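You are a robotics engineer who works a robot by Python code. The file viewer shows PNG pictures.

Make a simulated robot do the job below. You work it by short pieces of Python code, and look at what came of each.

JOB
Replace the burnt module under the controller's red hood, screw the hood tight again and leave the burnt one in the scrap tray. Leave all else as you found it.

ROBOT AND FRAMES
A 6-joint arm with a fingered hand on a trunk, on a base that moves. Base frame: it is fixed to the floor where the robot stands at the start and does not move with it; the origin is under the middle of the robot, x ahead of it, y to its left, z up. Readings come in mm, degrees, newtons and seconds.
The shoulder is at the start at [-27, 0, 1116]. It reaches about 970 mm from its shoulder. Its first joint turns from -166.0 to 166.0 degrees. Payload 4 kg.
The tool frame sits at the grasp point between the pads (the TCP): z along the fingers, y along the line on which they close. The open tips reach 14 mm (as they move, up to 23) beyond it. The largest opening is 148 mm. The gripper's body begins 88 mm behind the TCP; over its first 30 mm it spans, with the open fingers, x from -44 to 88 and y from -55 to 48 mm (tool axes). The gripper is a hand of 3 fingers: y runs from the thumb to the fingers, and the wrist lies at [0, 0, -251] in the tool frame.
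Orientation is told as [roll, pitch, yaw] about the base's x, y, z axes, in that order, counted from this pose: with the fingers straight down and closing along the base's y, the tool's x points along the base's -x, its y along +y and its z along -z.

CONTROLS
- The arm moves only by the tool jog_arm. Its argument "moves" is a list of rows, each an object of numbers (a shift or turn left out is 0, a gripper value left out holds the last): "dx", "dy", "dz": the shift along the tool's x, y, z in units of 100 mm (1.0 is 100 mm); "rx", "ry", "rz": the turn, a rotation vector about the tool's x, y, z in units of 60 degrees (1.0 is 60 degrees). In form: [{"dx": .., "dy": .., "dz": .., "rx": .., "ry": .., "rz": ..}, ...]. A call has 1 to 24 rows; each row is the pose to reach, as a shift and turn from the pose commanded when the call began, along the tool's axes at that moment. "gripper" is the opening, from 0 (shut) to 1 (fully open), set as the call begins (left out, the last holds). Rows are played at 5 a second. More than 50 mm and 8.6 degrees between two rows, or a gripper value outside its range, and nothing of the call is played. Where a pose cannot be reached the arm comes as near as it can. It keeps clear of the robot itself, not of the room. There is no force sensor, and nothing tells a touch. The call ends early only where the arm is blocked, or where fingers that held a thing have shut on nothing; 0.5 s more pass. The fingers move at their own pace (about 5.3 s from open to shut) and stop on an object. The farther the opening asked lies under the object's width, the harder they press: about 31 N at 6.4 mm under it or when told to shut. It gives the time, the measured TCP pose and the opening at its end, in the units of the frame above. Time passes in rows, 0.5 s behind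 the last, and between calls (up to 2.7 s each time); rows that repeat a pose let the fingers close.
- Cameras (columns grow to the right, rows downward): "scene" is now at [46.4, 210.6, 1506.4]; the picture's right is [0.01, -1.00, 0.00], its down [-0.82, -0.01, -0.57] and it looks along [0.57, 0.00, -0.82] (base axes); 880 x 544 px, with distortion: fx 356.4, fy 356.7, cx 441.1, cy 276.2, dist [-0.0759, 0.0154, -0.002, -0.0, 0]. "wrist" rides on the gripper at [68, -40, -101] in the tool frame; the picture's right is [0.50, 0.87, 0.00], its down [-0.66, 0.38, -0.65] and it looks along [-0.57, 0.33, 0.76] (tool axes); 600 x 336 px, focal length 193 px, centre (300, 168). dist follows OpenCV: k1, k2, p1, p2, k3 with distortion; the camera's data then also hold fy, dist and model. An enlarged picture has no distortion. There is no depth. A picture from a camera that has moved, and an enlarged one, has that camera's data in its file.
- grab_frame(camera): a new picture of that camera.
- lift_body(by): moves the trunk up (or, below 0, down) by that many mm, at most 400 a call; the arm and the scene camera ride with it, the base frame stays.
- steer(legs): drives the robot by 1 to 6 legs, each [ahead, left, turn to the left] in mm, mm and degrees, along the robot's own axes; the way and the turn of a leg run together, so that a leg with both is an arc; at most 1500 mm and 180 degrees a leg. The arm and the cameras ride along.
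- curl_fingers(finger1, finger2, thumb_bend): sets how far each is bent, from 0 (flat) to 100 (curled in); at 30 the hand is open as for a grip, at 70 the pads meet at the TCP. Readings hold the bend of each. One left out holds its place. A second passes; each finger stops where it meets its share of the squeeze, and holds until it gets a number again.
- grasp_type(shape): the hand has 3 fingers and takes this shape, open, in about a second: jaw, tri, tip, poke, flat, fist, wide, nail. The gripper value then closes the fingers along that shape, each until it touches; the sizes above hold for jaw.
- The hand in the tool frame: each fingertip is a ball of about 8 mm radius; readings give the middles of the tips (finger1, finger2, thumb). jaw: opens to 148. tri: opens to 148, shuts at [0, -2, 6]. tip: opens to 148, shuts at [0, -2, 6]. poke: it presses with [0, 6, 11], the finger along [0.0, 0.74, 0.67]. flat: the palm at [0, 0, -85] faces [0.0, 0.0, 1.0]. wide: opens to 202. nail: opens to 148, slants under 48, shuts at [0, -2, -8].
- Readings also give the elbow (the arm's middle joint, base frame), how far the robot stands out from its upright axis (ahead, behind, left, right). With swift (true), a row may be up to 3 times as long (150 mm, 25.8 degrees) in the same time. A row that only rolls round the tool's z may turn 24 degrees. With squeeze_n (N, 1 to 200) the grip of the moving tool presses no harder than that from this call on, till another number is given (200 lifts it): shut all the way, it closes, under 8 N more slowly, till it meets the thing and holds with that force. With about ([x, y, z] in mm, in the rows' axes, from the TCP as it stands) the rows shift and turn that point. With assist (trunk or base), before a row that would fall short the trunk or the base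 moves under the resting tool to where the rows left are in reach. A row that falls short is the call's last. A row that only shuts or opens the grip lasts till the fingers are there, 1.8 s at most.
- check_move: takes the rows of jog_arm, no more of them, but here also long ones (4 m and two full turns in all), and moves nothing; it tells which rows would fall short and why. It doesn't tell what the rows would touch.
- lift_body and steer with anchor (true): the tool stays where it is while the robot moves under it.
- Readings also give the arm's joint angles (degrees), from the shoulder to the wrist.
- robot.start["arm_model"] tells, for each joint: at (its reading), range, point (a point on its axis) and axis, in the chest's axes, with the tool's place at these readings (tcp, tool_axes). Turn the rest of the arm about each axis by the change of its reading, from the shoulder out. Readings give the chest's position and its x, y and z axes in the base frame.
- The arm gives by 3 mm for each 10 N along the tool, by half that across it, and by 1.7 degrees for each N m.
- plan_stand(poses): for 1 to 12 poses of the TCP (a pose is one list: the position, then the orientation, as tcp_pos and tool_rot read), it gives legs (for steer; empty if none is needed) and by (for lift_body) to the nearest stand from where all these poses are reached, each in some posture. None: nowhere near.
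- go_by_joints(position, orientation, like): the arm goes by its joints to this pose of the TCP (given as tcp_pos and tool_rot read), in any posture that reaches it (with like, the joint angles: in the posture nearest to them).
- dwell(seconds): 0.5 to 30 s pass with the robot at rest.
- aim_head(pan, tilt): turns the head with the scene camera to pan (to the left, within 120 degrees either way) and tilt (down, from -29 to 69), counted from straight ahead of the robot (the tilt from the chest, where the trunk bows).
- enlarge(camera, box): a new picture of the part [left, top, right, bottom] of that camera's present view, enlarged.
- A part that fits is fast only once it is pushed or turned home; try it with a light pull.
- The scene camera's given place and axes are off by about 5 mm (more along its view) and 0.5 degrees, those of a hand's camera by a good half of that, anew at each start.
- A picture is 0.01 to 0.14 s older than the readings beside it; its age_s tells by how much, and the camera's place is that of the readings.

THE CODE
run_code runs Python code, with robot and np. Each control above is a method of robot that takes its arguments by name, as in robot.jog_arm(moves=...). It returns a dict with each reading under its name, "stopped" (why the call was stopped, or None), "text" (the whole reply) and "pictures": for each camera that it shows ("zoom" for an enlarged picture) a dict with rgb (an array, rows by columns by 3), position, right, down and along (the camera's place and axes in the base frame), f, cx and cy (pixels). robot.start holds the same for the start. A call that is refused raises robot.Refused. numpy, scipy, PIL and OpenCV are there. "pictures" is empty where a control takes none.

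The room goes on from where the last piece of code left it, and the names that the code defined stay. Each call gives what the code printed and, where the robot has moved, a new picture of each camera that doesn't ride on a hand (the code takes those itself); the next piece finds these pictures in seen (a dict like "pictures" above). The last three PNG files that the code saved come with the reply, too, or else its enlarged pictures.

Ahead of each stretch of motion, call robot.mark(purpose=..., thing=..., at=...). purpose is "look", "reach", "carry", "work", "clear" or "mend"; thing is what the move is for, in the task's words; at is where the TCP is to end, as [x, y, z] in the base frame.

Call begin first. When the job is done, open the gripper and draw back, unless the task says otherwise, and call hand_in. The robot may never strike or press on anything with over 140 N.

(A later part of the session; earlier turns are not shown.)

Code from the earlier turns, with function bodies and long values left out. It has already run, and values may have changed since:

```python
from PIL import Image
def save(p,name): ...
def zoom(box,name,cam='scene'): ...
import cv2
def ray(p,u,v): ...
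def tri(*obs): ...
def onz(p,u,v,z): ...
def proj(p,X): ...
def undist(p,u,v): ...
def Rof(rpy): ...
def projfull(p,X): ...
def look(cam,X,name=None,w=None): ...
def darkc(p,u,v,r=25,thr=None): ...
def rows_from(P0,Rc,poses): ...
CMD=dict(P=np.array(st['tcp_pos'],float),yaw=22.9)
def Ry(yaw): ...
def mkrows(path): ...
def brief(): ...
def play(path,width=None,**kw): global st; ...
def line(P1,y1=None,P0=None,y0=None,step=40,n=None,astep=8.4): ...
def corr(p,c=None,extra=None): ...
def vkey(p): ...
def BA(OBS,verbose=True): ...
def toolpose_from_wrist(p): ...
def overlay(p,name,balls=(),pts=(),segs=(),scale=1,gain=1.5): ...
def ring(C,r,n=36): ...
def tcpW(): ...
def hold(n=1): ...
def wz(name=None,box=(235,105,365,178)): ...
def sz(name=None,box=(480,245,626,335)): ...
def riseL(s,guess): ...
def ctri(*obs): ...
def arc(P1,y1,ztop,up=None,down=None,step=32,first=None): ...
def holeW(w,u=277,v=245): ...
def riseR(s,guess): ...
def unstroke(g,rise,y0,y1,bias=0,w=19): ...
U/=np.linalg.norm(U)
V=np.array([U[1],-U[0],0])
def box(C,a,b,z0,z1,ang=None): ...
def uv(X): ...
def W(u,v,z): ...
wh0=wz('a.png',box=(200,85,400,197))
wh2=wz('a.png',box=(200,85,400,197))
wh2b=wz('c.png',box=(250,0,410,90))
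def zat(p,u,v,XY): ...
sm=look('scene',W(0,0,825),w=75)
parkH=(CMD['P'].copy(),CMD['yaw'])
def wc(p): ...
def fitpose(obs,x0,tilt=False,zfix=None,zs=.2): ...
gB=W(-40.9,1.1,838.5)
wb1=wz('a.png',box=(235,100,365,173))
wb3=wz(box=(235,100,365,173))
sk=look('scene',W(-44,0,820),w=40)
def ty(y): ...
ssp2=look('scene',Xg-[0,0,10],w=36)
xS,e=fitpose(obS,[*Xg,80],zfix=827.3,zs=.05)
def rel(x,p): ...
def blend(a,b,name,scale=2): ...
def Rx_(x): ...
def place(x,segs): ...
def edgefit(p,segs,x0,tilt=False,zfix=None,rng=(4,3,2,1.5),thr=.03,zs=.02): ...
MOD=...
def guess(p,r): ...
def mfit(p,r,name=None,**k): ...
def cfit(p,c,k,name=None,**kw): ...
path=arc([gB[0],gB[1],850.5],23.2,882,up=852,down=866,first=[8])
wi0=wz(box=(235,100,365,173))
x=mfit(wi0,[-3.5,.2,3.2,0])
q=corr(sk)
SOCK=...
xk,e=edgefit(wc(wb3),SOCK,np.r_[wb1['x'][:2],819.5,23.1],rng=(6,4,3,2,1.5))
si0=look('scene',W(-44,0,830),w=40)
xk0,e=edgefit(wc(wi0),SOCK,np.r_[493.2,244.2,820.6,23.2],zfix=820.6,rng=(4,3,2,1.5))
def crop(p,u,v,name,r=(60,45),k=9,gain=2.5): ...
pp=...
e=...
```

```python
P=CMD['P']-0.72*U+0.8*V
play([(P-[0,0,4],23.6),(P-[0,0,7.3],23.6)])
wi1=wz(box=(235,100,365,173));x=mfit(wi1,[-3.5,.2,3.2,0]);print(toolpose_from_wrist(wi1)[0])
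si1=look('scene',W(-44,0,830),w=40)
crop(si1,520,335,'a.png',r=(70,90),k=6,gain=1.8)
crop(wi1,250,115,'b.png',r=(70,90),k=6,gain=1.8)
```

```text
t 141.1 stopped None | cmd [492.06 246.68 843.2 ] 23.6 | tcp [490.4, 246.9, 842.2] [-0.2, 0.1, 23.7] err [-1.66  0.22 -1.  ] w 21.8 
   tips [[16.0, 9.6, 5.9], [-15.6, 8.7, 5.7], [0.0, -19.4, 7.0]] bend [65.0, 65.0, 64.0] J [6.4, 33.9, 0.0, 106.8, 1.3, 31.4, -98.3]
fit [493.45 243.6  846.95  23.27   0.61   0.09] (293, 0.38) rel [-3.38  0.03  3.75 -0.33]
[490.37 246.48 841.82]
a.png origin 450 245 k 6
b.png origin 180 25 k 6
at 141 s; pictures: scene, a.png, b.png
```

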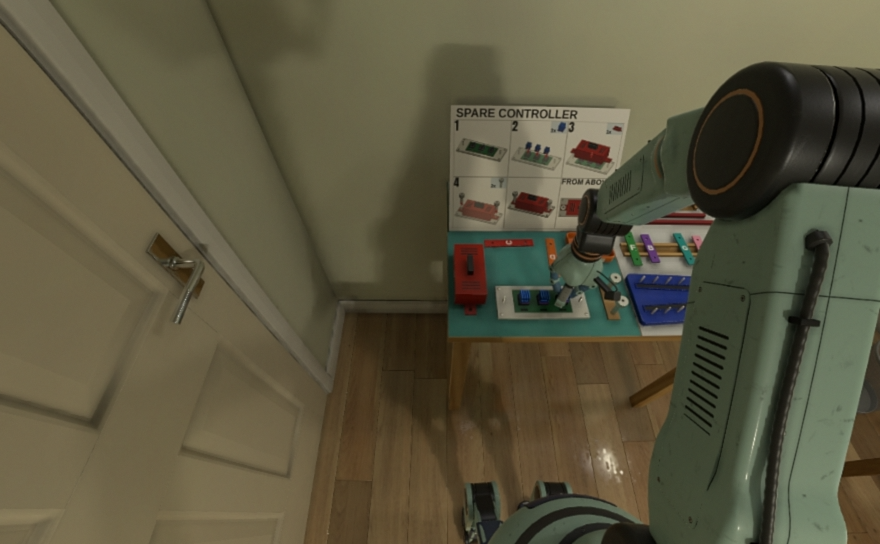

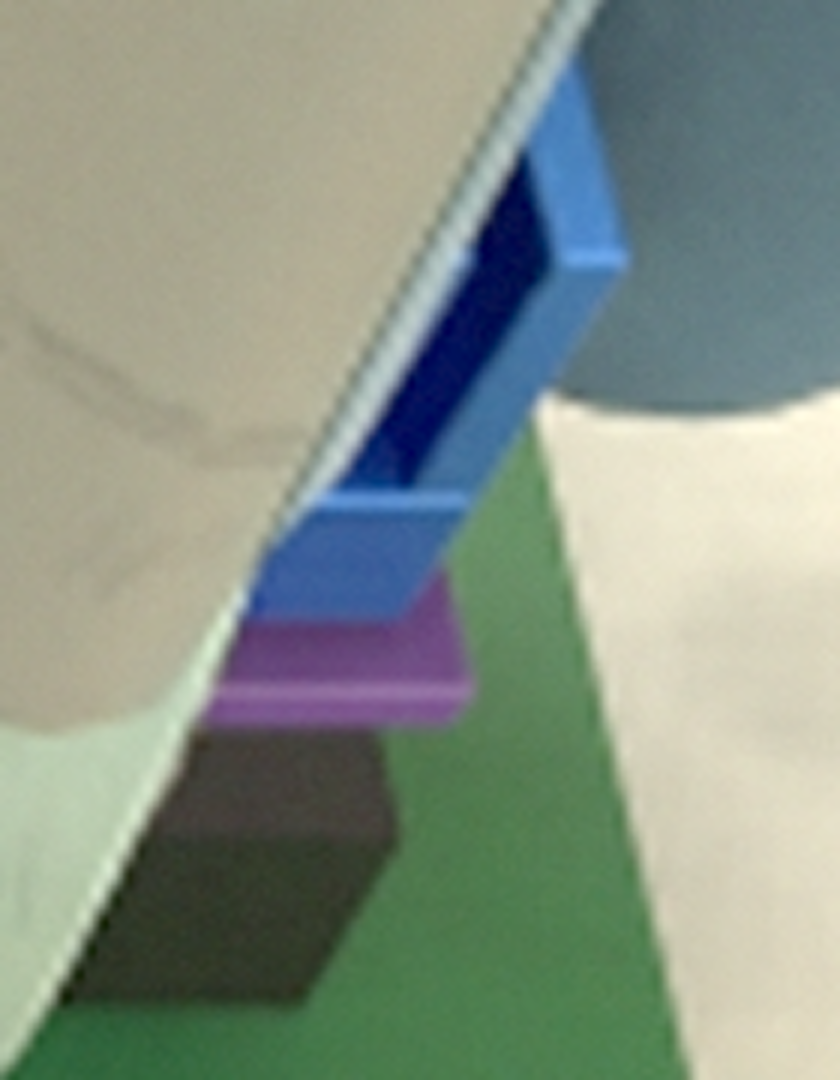

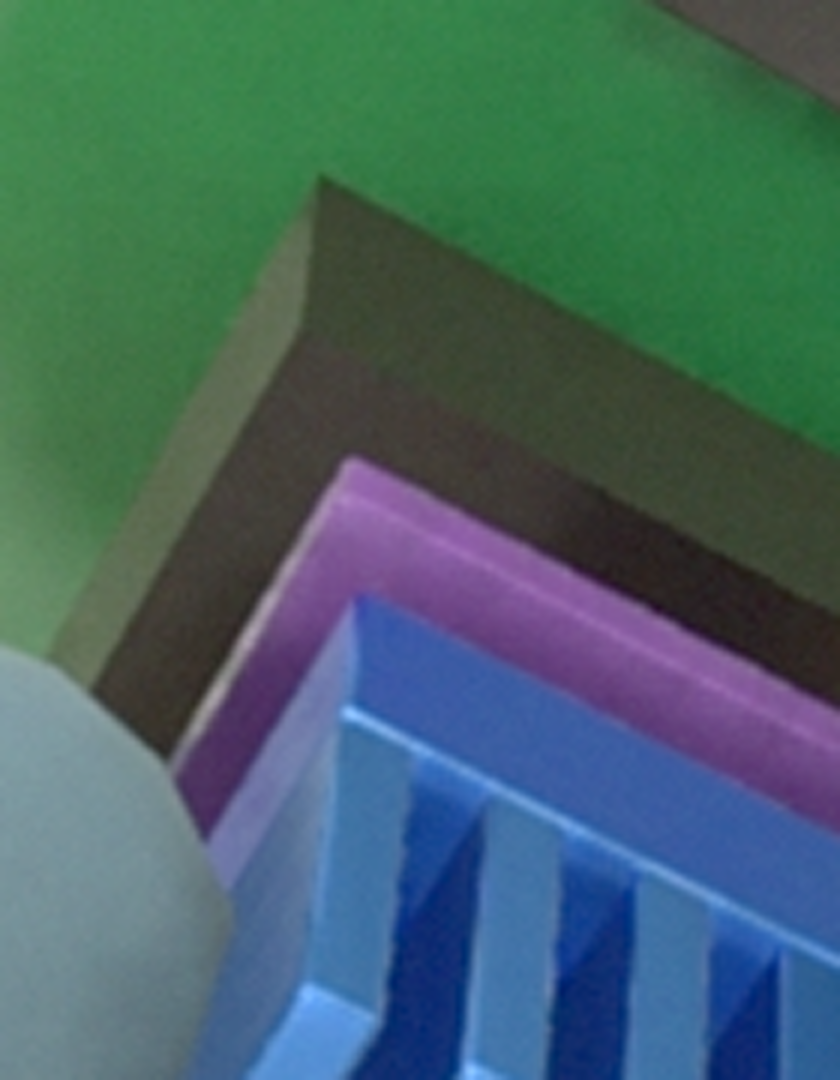

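```python
pp=dict(sockTop=((403,836),(302,328),(12,12)),sockBot=((301,1005),(321,173),(12,12)),pcbBot=((452,726),(352,454),(10.5,13)),sinkBot=((400,620),(361,593),(9,11)),finBase=((474,500),(343,709),(9,11)),top=((630,262),(304,984),(9,11)))
for n,(a,b,o) in pp.items():
    X,e=ctri((si1,450+a[0]/6,245+a[1]/6),(wc(wi1),180+b[0]/6,25+b[1]/6));print(n,uv(X)+[*o,0],e)
```

```text
sockTop [-44.33   2.35 817.53] [0.84, 0.84]
sockBot [-44.37   2.45 808.42] [0.78, 0.78]
pcbBot [-44.57   2.11 825.23] [0.8, 0.8]
sinkBot [-44.53   2.15 827.33] [0.9, 0.9]
finBase [-44.69   2.12 833.23] [0.82, 0.82]
top [-44.95   1.87 845.5 ] [0.87, 0.87]
at 141 s; pictures: none, as the robot has not moved
```

```python
P=CMD['P']+0.15*V
robot.mark(purpose='work',thing='press the spare module into its socket',at=(P-[0,0,9]).tolist())
play([(P-[0,0,d],23.6) for d in (2,4,6,8.5)])
wi2=wz(box=(235,100,365,173));x=mfit(wi2,[-3.5,.2,4,0],'c.png');print(toolpose_from_wrist(wi2)[0])
si2=look('scene',W(-44,0,830),w=40)
crop(si2,520,335,'a.png',r=(70,90),k=6,gain=1.8)
crop(wi2,250,115,'b.png',r=(70,90),k=6,gain=1.8)
```

```text
t 142.2 stopped None | cmd [492.2  246.74 834.7 ] 23.6 | tcp [491.7, 247.4, 839.2] [-0.3, -0.1, 23.9] err [-0.5   0.66  4.5 ] w 22.2 
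   tips [[16.4, 8.8, 4.5], [-15.6, 8.7, 5.7], [0.0, -17.7, 5.1]] bend [65.0, 65.0, 64.0] J [6.4, 34.6, 0.0, 106.7, 1.2, 30.7, -98.2]
fit [493.47 243.94 839.52  23.54  -0.67   0.45] (274, 0.35) rel [-3.08  0.04  4.82 -0.06]
[489.53 246.77 837.68]
a.png origin 450 245 k 6
b.png origin 180 25 k 6
at 142 s; pictures: scene, c.png, a.png, b.png
```

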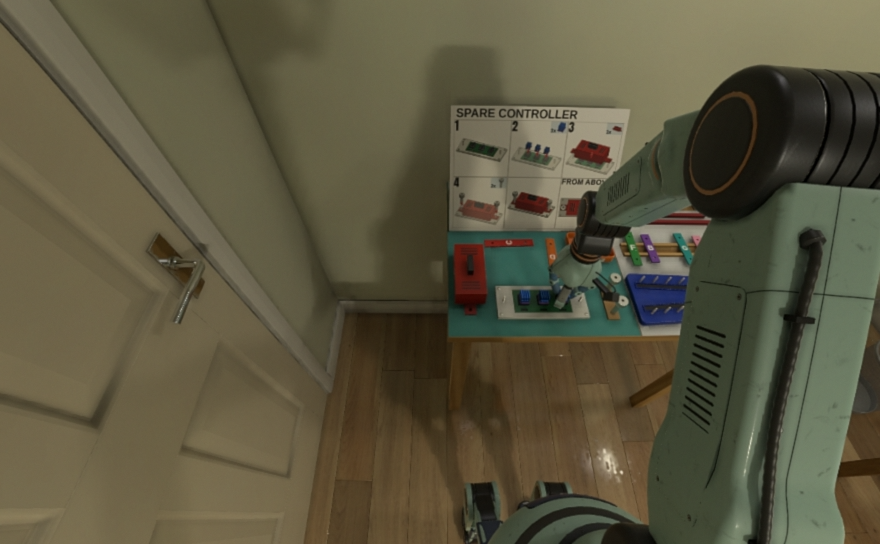

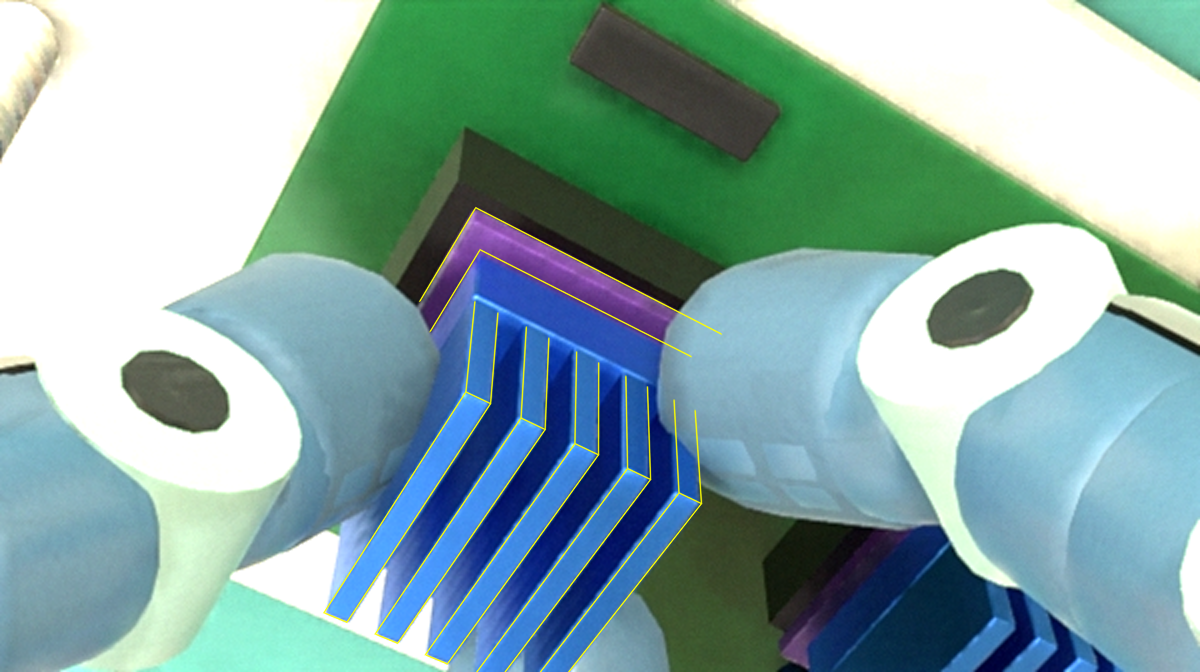

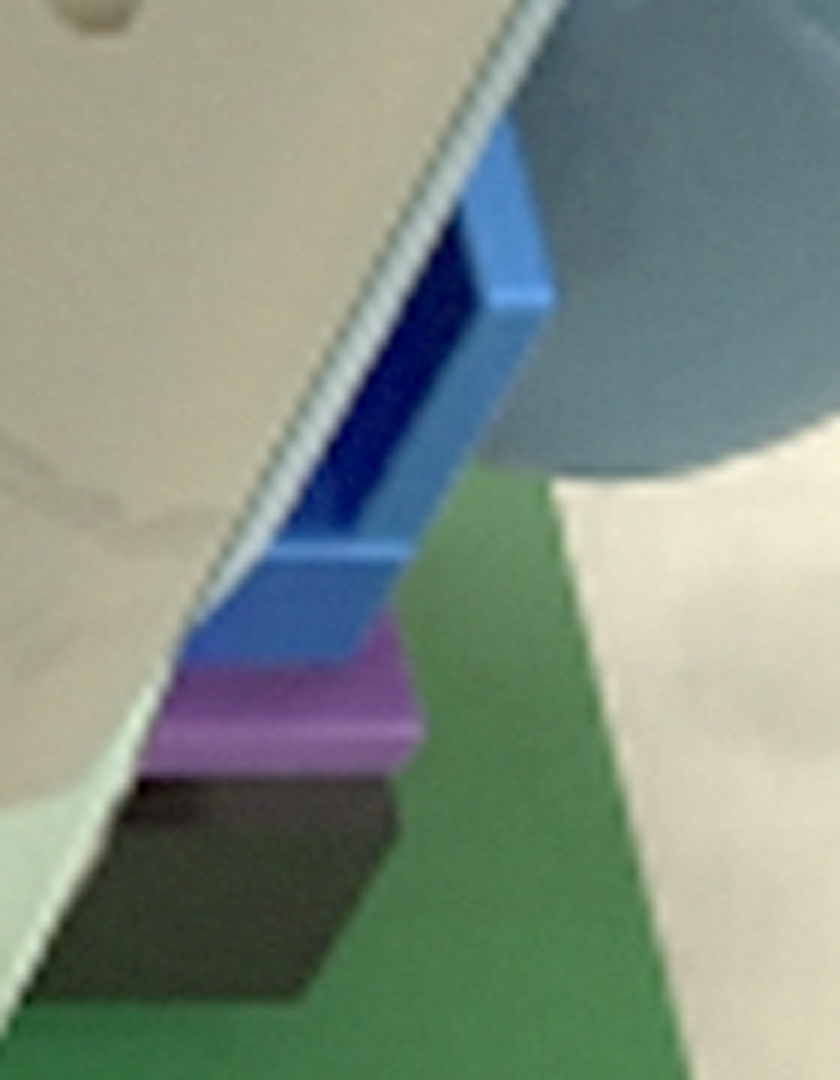

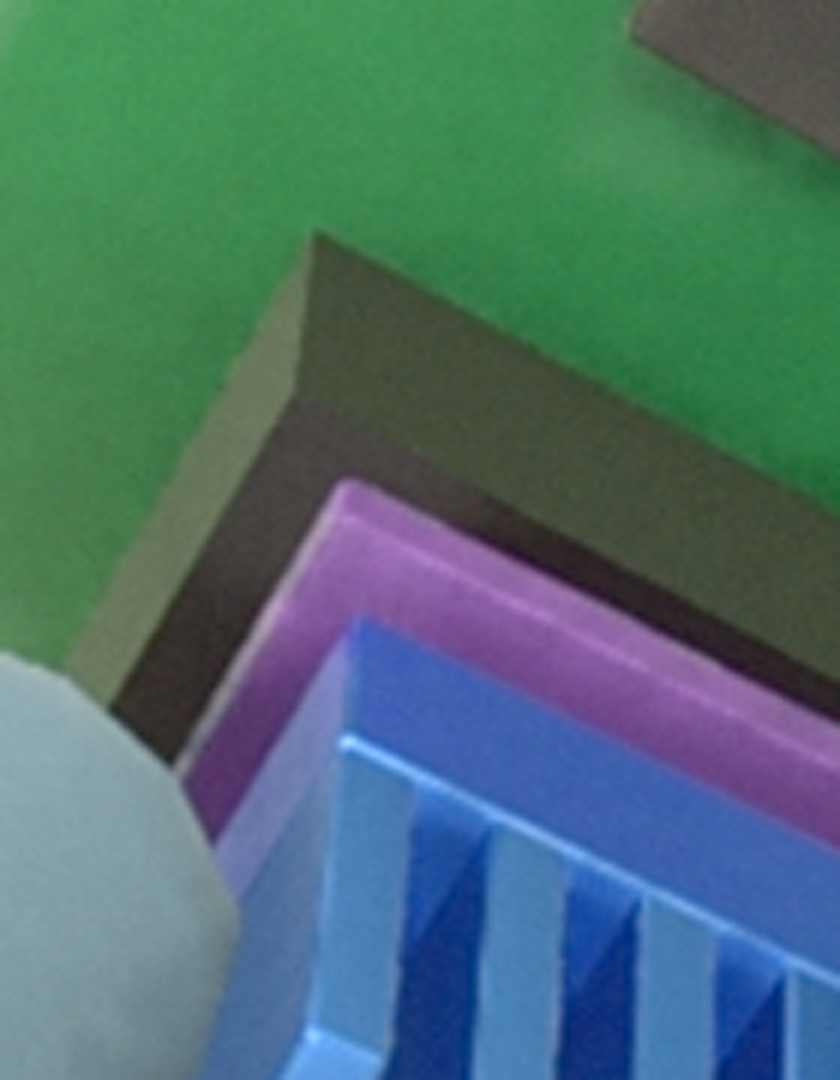

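```python
pp=dict(sockTop=((403,834),(296,394),(12,12)),sockBot=((301,1003),(317,229),(12,12)),pcbBot=((403,775),(350,473),(10.5,13)),sinkBot=((348,663),(358,615),(9,11)),finBase=((417,548),(343,738),(9,11)),top=((558,298),(310,1028),(9,11)))
for n,(a,b,o) in pp.items():
    X,e=ctri((si2,450+a[0]/6,245+a[1]/6),(wi2,180+b[0]/6,25+b[1]/6));print(n,uv(X)+[*o,0],e)
q=corr(ssp2)
for a,b in ((485,443),(554,473),(607,497)):
    o,d=ray(q,a/1.3,b/1.3);R_=Rx_(xS);o=R_.T@(o-xS[:3]);d=R_.T@d;print('pin tip',o+d*(6.8-o[0])/d[0])
crop(ssp2,440,340,'a.png',r=(110,70),k=5,gain=2)
```

```text
sockTop [-43.63  -0.25 819.35] [0.4, 0.4]
sockBot [-43.67  -0.24 810.42] [0.47, 0.47]
pcbBot [-43.78   0.04 823.41] [0.49, 0.49]
sinkBot [-43.73   0.29 825.28] [0.47, 0.47]
finBase [-43.77   0.3  831.03] [0.48, 0.48]
top [-43.75   0.48 842.96] [0.55, 0.55]
pin tip [  6.8    8.45 -26.96]
pin tip [  6.8   -1.06 -27.03]
pin tip [  6.8   -8.36 -27.28]
a.png origin 330 270 k 5
at 142 s; pictures: a.png
```

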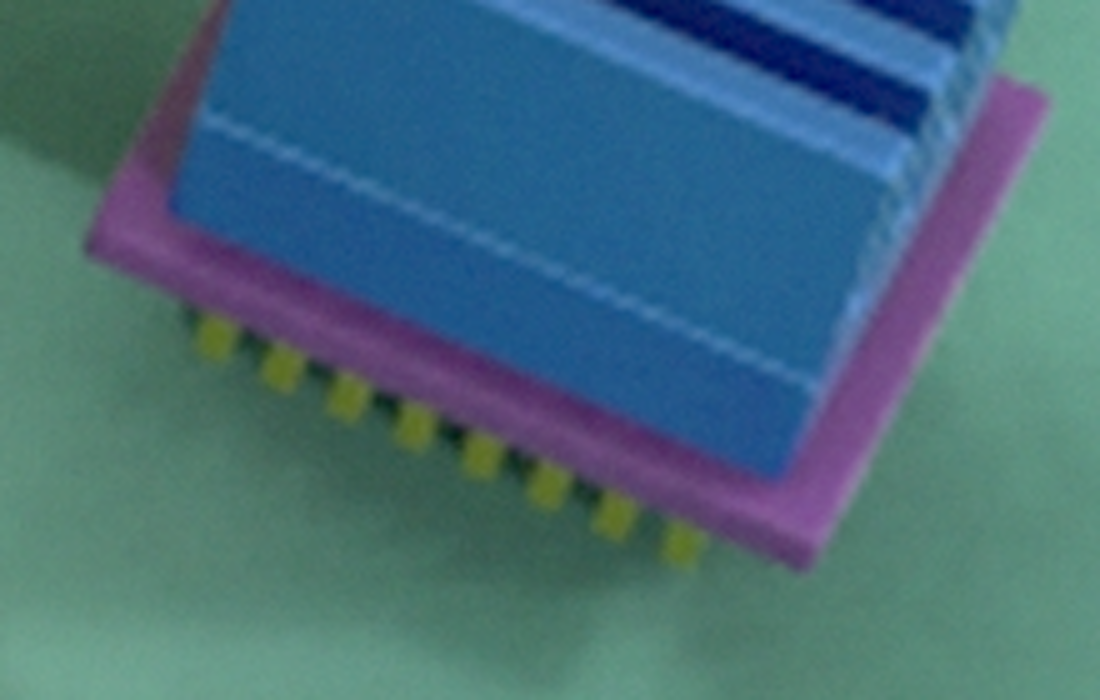

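```python
P=CMD['P'].copy()
play(hold(1)+[(P-[0,0,d],23.6) for d in (2.5,5,7.5)],width=0,squeeze_n=20)
wi3=wz(box=(235,100,365,173));x=mfit(wi3,[-3.1,.1,6,0],'c.png');print(toolpose_from_wrist(wi3)[0])
si3=look('scene',W(-44,0,830),w=40)
crop(si3,520,335,'a.png',r=(70,90),k=6,gain=1.8)
crop(wi3,250,115,'b.png',r=(70,90),k=6,gain=1.8)
```

```text
t 143.3 stopped None | cmd [492.2  246.74 827.2 ] 23.6 | tcp [491.6, 247.3, 833.4] [-0.2, -0.3, 23.8] err [-0.6   0.56  6.2 ] w 21.8 
   tips [[14.9, 9.4, 4.7], [-14.6, 9.3, 5.1], [0.7, -17.2, 5.0]] bend [65.0, 66.0, 64.0] J [6.5, 35.1, 0.0, 106.7, 1.4, 30.0, -98.4]
fit [493.23 244.16 832.52  23.85  -0.78   0.09] (268, 0.3) rel [-2.78 -0.09  5.32  0.25]
[491.04 246.54 833.18]
a.png origin 450 245 k 6
b.png origin 180 25 k 6
at 143 s; pictures: scene, c.png, a.png, b.png
```

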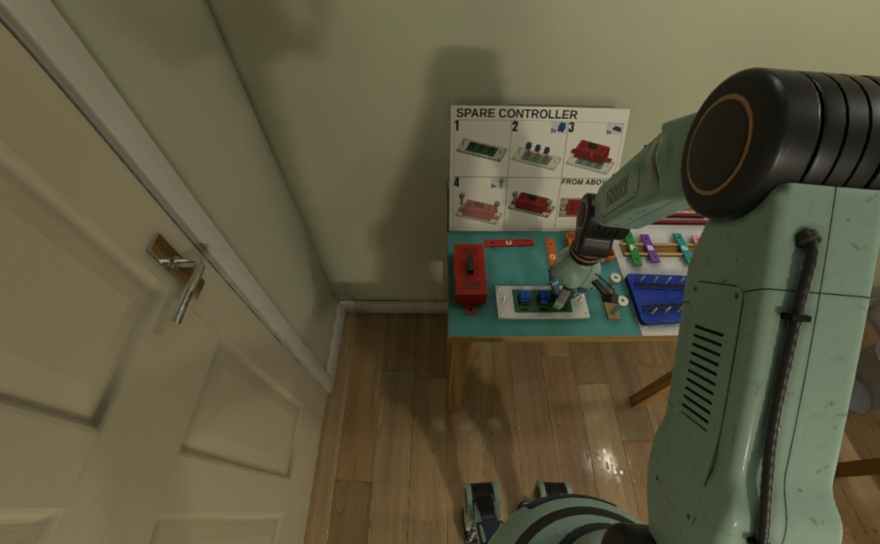

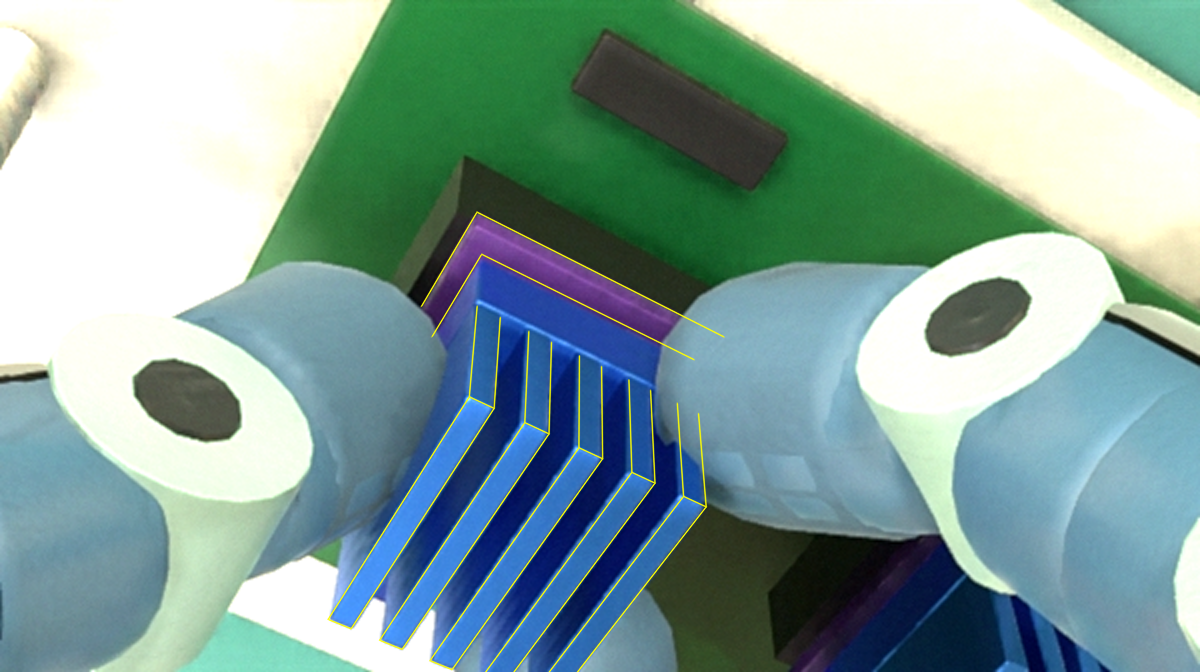

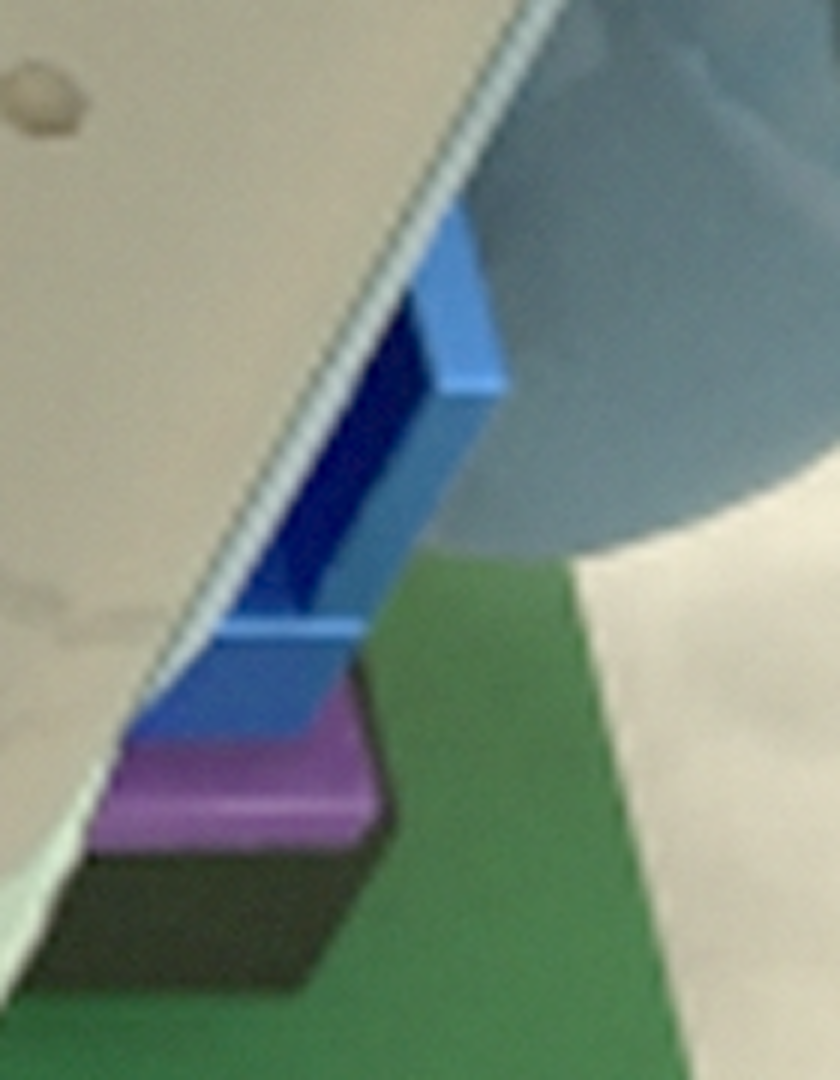

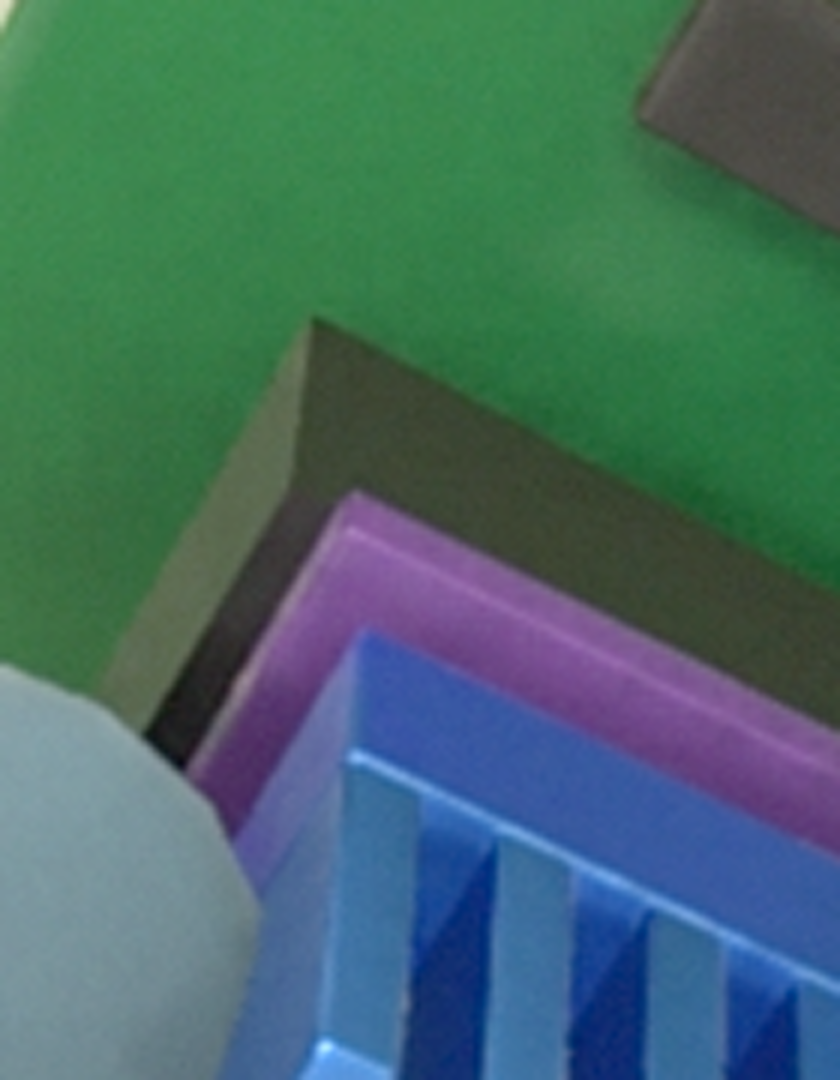

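```python
pp=dict(sockTop=((398,824),(293,486),(12,12)),sockBot=((297,994),(314,314),(12,12)),pcbBot=((358,851),(354,488),(10.5,13)),top=((510,386),(322,1041),(9,11)))
for n,(a,b,o) in pp.items():
    X,e=ctri((si3,450+a[0]/6,245+a[1]/6),(wi3,180+b[0]/6,25+b[1]/6));print(n,uv(X)+[*o,0],e)
P=CMD['P'].copy()
robot.mark(purpose='work',thing='light pull on the new module',at=[P[0],P[1],836.5])
play([(np.r_[P[:2],z],23.6) for z in (833,836.5)])
wi4=wz(box=(235,100,365,173));x=mfit(wi4,[-3.1,.1,4.5,0]);print(toolpose_from_wrist(wi4)[0])
si4=look('scene',W(-44,0,830),w=40)
crop(si4,520,335,'a.png',r=(70,90),k=6,gain=1.8)
crop(wi4,250,115,'b.png',r=(70,90),k=6,gain=1.8)
```

```text
sockTop [-44.05   1.29 817.82] [0.08, 0.08]
sockBot [-44.12   1.35 808.78] [0.04, 0.04]
pcbBot [-44.3    1.46 817.95] [0.13, 0.13]
top [-44.14   1.49 837.92] [0.11, 0.11]
t 144.1 stopped None | cmd [492.2  246.74 836.5 ] 23.6 | tcp [493.1, 247.4, 834.3] [-0.2, 0.1, 23.9] err [ 0.9   0.66 -2.2 ] w 21.7 
   tips [[14.9, 9.4, 4.7], [-14.6, 9.3, 5.1], [0.7, -17.2, 5.0]] bend [65.0, 66.0, 64.0] J [6.5, 34.9, 0.0, 106.7, 1.4, 30.5, -98.5]
fit [493.31 244.14 840.66  23.88  -0.3   -0.16] (311, 0.45) rel [-2.83 -0.02  4.16  0.28]
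[490.89 246.03 834.55]
a.png origin 450 245 k 6
b.png origin 180 25 k 6
at 144 s; pictures: scene, a.png, b.png
```

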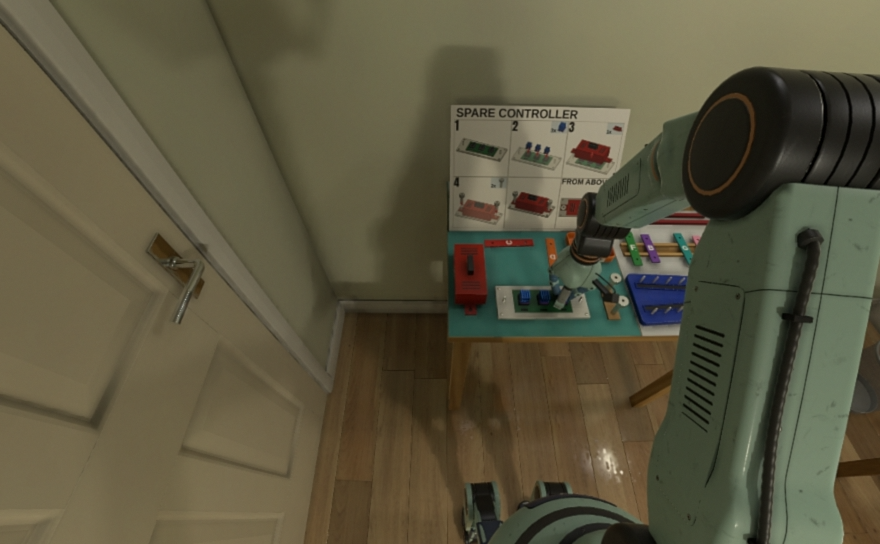

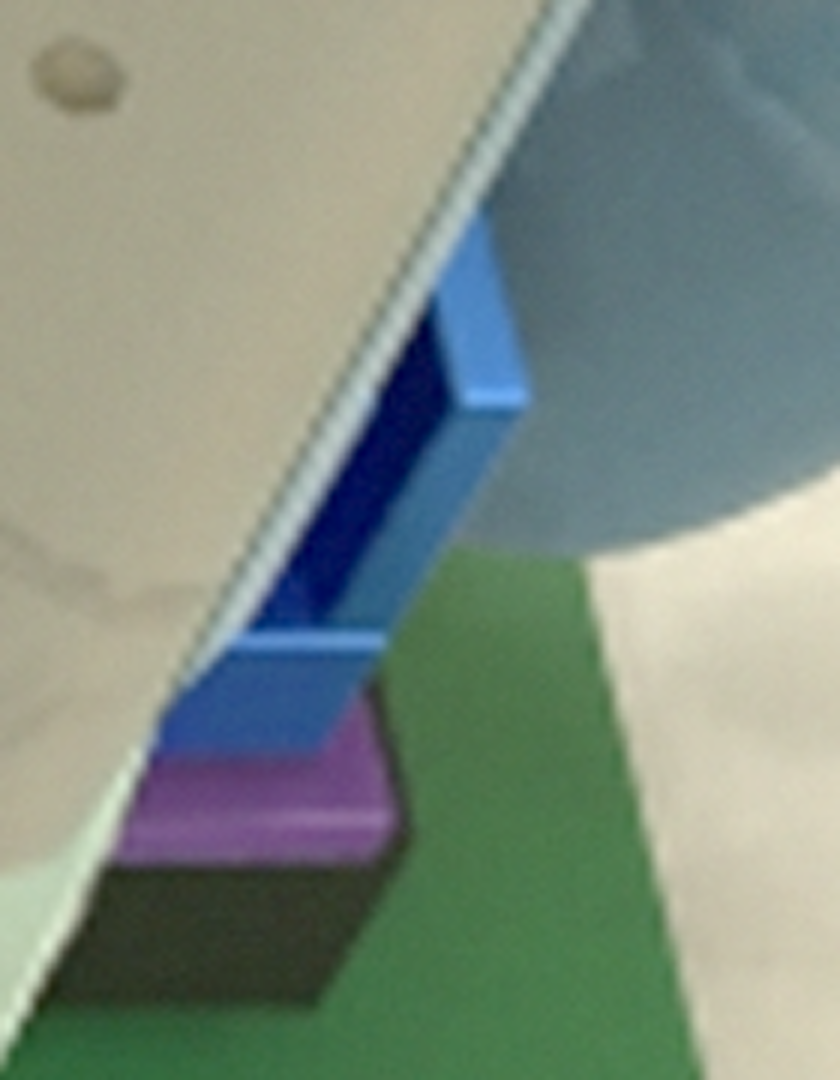

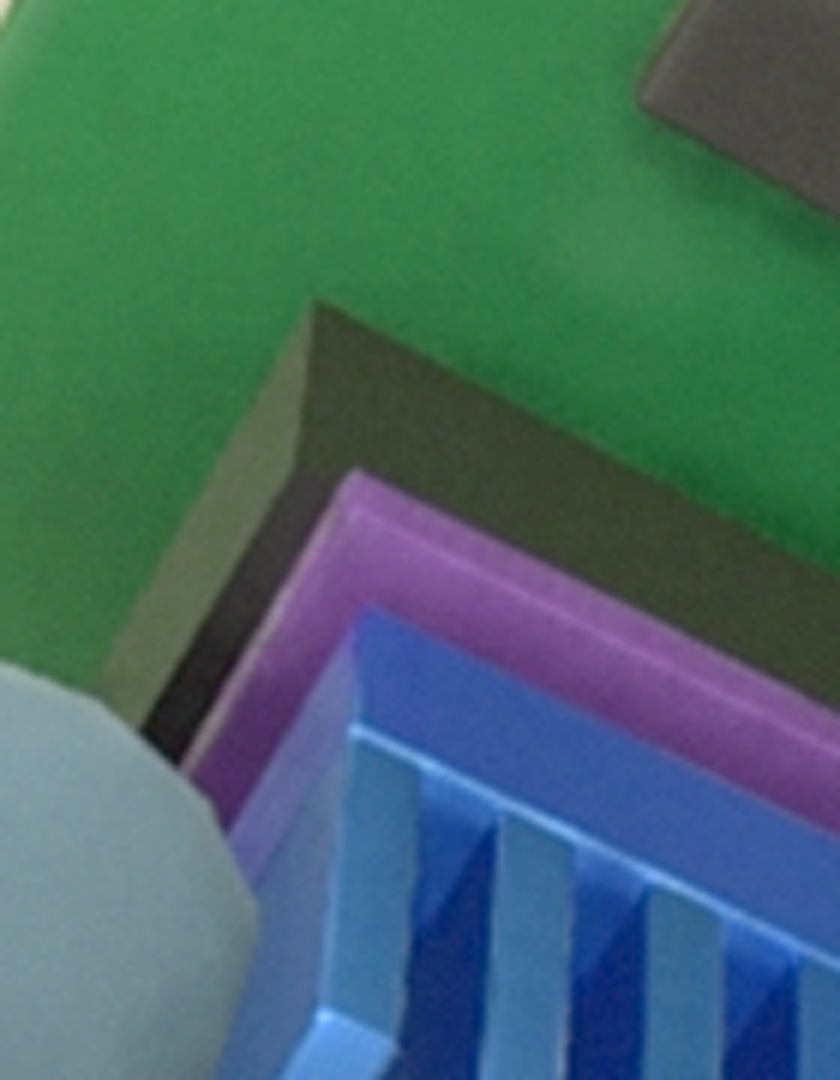

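```python
robot.mark(purpose='clear',thing='new module',at=CMD['P'].tolist())
play(hold(1),width=38,squeeze_n=200)
robot.mark(purpose='reach',thing='red hood (its handle)',at=parkH[0].tolist())
path=arc(parkH[0]+[0,0,21],parkH[1],897,up=862);print(len(path))
play(path)
sm2=look('scene',W(0,0,825),w=75);overlay(sm2,'a.png',scale=1.5)
blend(sm,sm2,'b.png',scale=1.5)
wh5=wz('c.png',box=(200,70,400,182));print(toolpose_from_wrist(wh5)[0])
```

```text
t 145.1 stopped None | cmd [492.2  246.74 836.5 ] 23.6 | tcp [492.4, 246.9, 836.9] [-0.2, 0.1, 23.9] err [0.2  0.16 0.4 ] w 40.0 
   tips [[24.0, 14.1, 6.3], [-24.8, 13.6, 6.0], [0.1, -27.5, 5.5]] bend [60.0, 60.0, 59.0] J [6.5, 34.6, 0.0, 106.6, 1.3, 30.7, -98.4]
24
t 150.3 stopped None | cmd [476.31 457.01 880.84] -156.9 | tcp [478.1, 456.3, 878.4] [0.2, 0.0, -157.1] err [ 1.79 -0.71 -2.44] w 37.6 
   tips [[24.0, 14.1, 6.3], [-23.5, 13.5, 6.4], [0.1, -26.8, 6.4]] bend [60.0, 60.0, 60.0] J [-14.7, 39.2, 0.0, 87.2, -3.1, 46.0, 106.9]
[475.24 457.6  878.74]
at 150 s; pictures: scene, a.png, b.png, c.png
```

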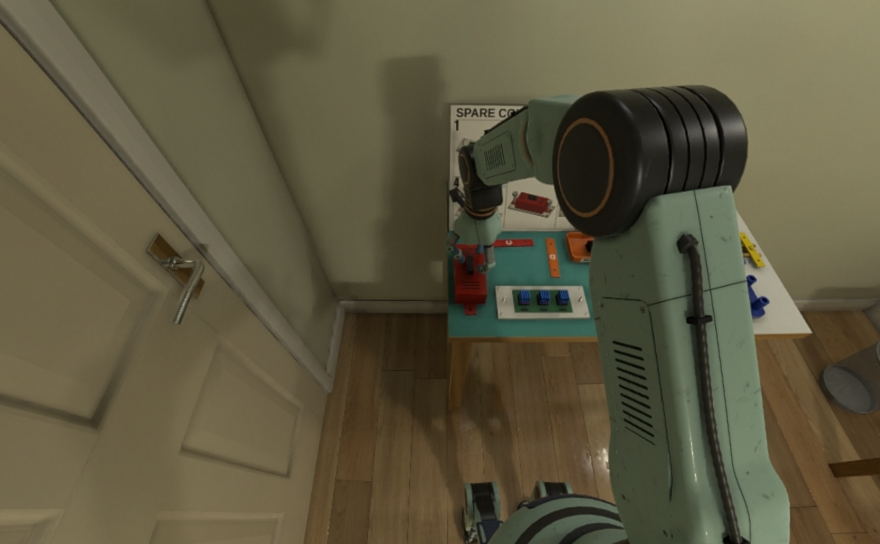

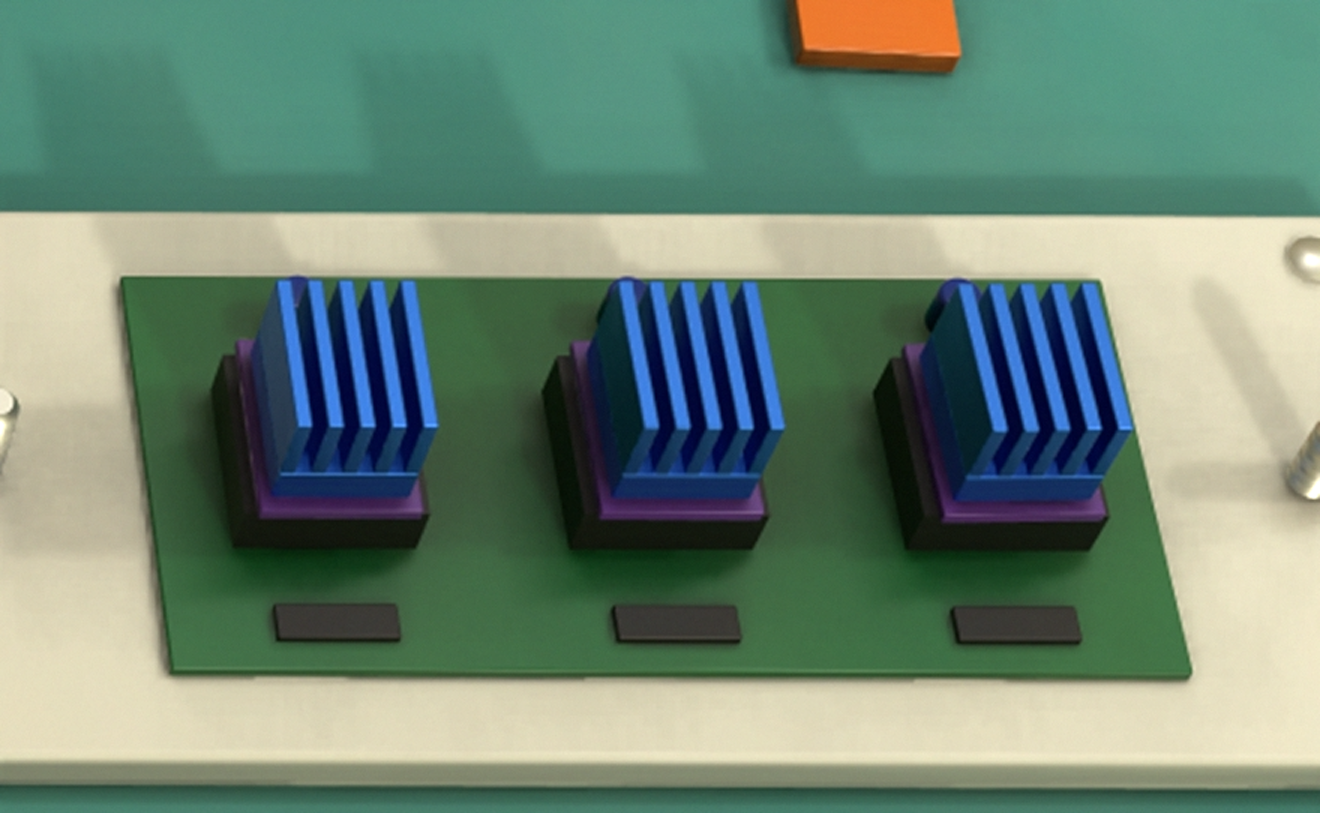

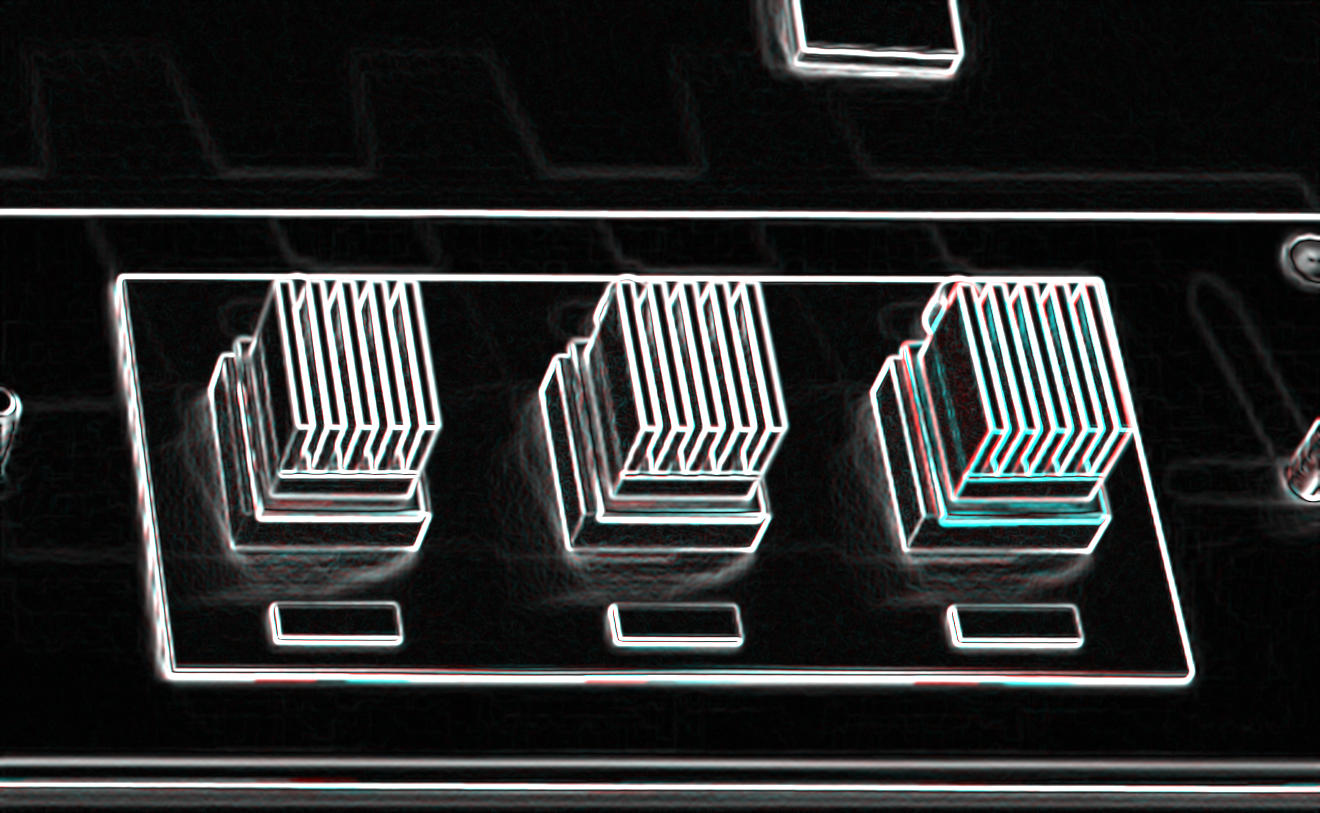

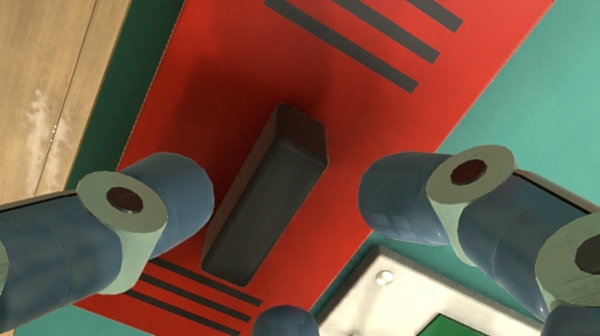

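```python
play(line(parkH[0]+[0,0,0.3],n=2))
wh6=wz(box=(200,85,400,197));blend(wh0,wh6,'a.png')
play(hold(1),width=17)
wh7=wz(box=(200,85,400,197));blend(wh2,wh7,'b.png');wh7b=wz(box=(250,0,410,90));blend(wh2b,wh7b,'c.png');print(toolpose_from_wrist(wh7)[0])
```

```text
t 151.1 stopped None | cmd [476.31 457.01 860.14] -156.9 | tcp [477.2, 456.8, 858.4] [0.2, 0.0, -157.0] err [ 0.89 -0.21 -1.74] w 37.6 
   tips [[24.0, 14.1, 6.3], [-23.5, 13.5, 6.4], [0.1, -26.8, 6.4]] bend [60.0, 60.0, 60.0] J [-14.7, 41.0, 0.0, 87.3, -3.2, 44.0, 106.7]
t 152.2 stopped None | cmd [476.31 457.01 860.14] -156.9 | tcp [477.2, 456.7, 858.2] [0.1, -0.2, -157.0] err [ 0.89 -0.31 -1.94] w 21.3 
   tips [[5.3, 7.3, 0.5], [-5.8, 7.1, 1.2], [0.3, -17.0, 4.6]] bend [71.0, 71.0, 64.0] J [-14.6, 41.1, 0.0, 87.3, -3.2, 43.9, 106.7]
[476.24 456.37 858.72]
at 152 s; pictures: scene, a.png, b.png, c.png
```

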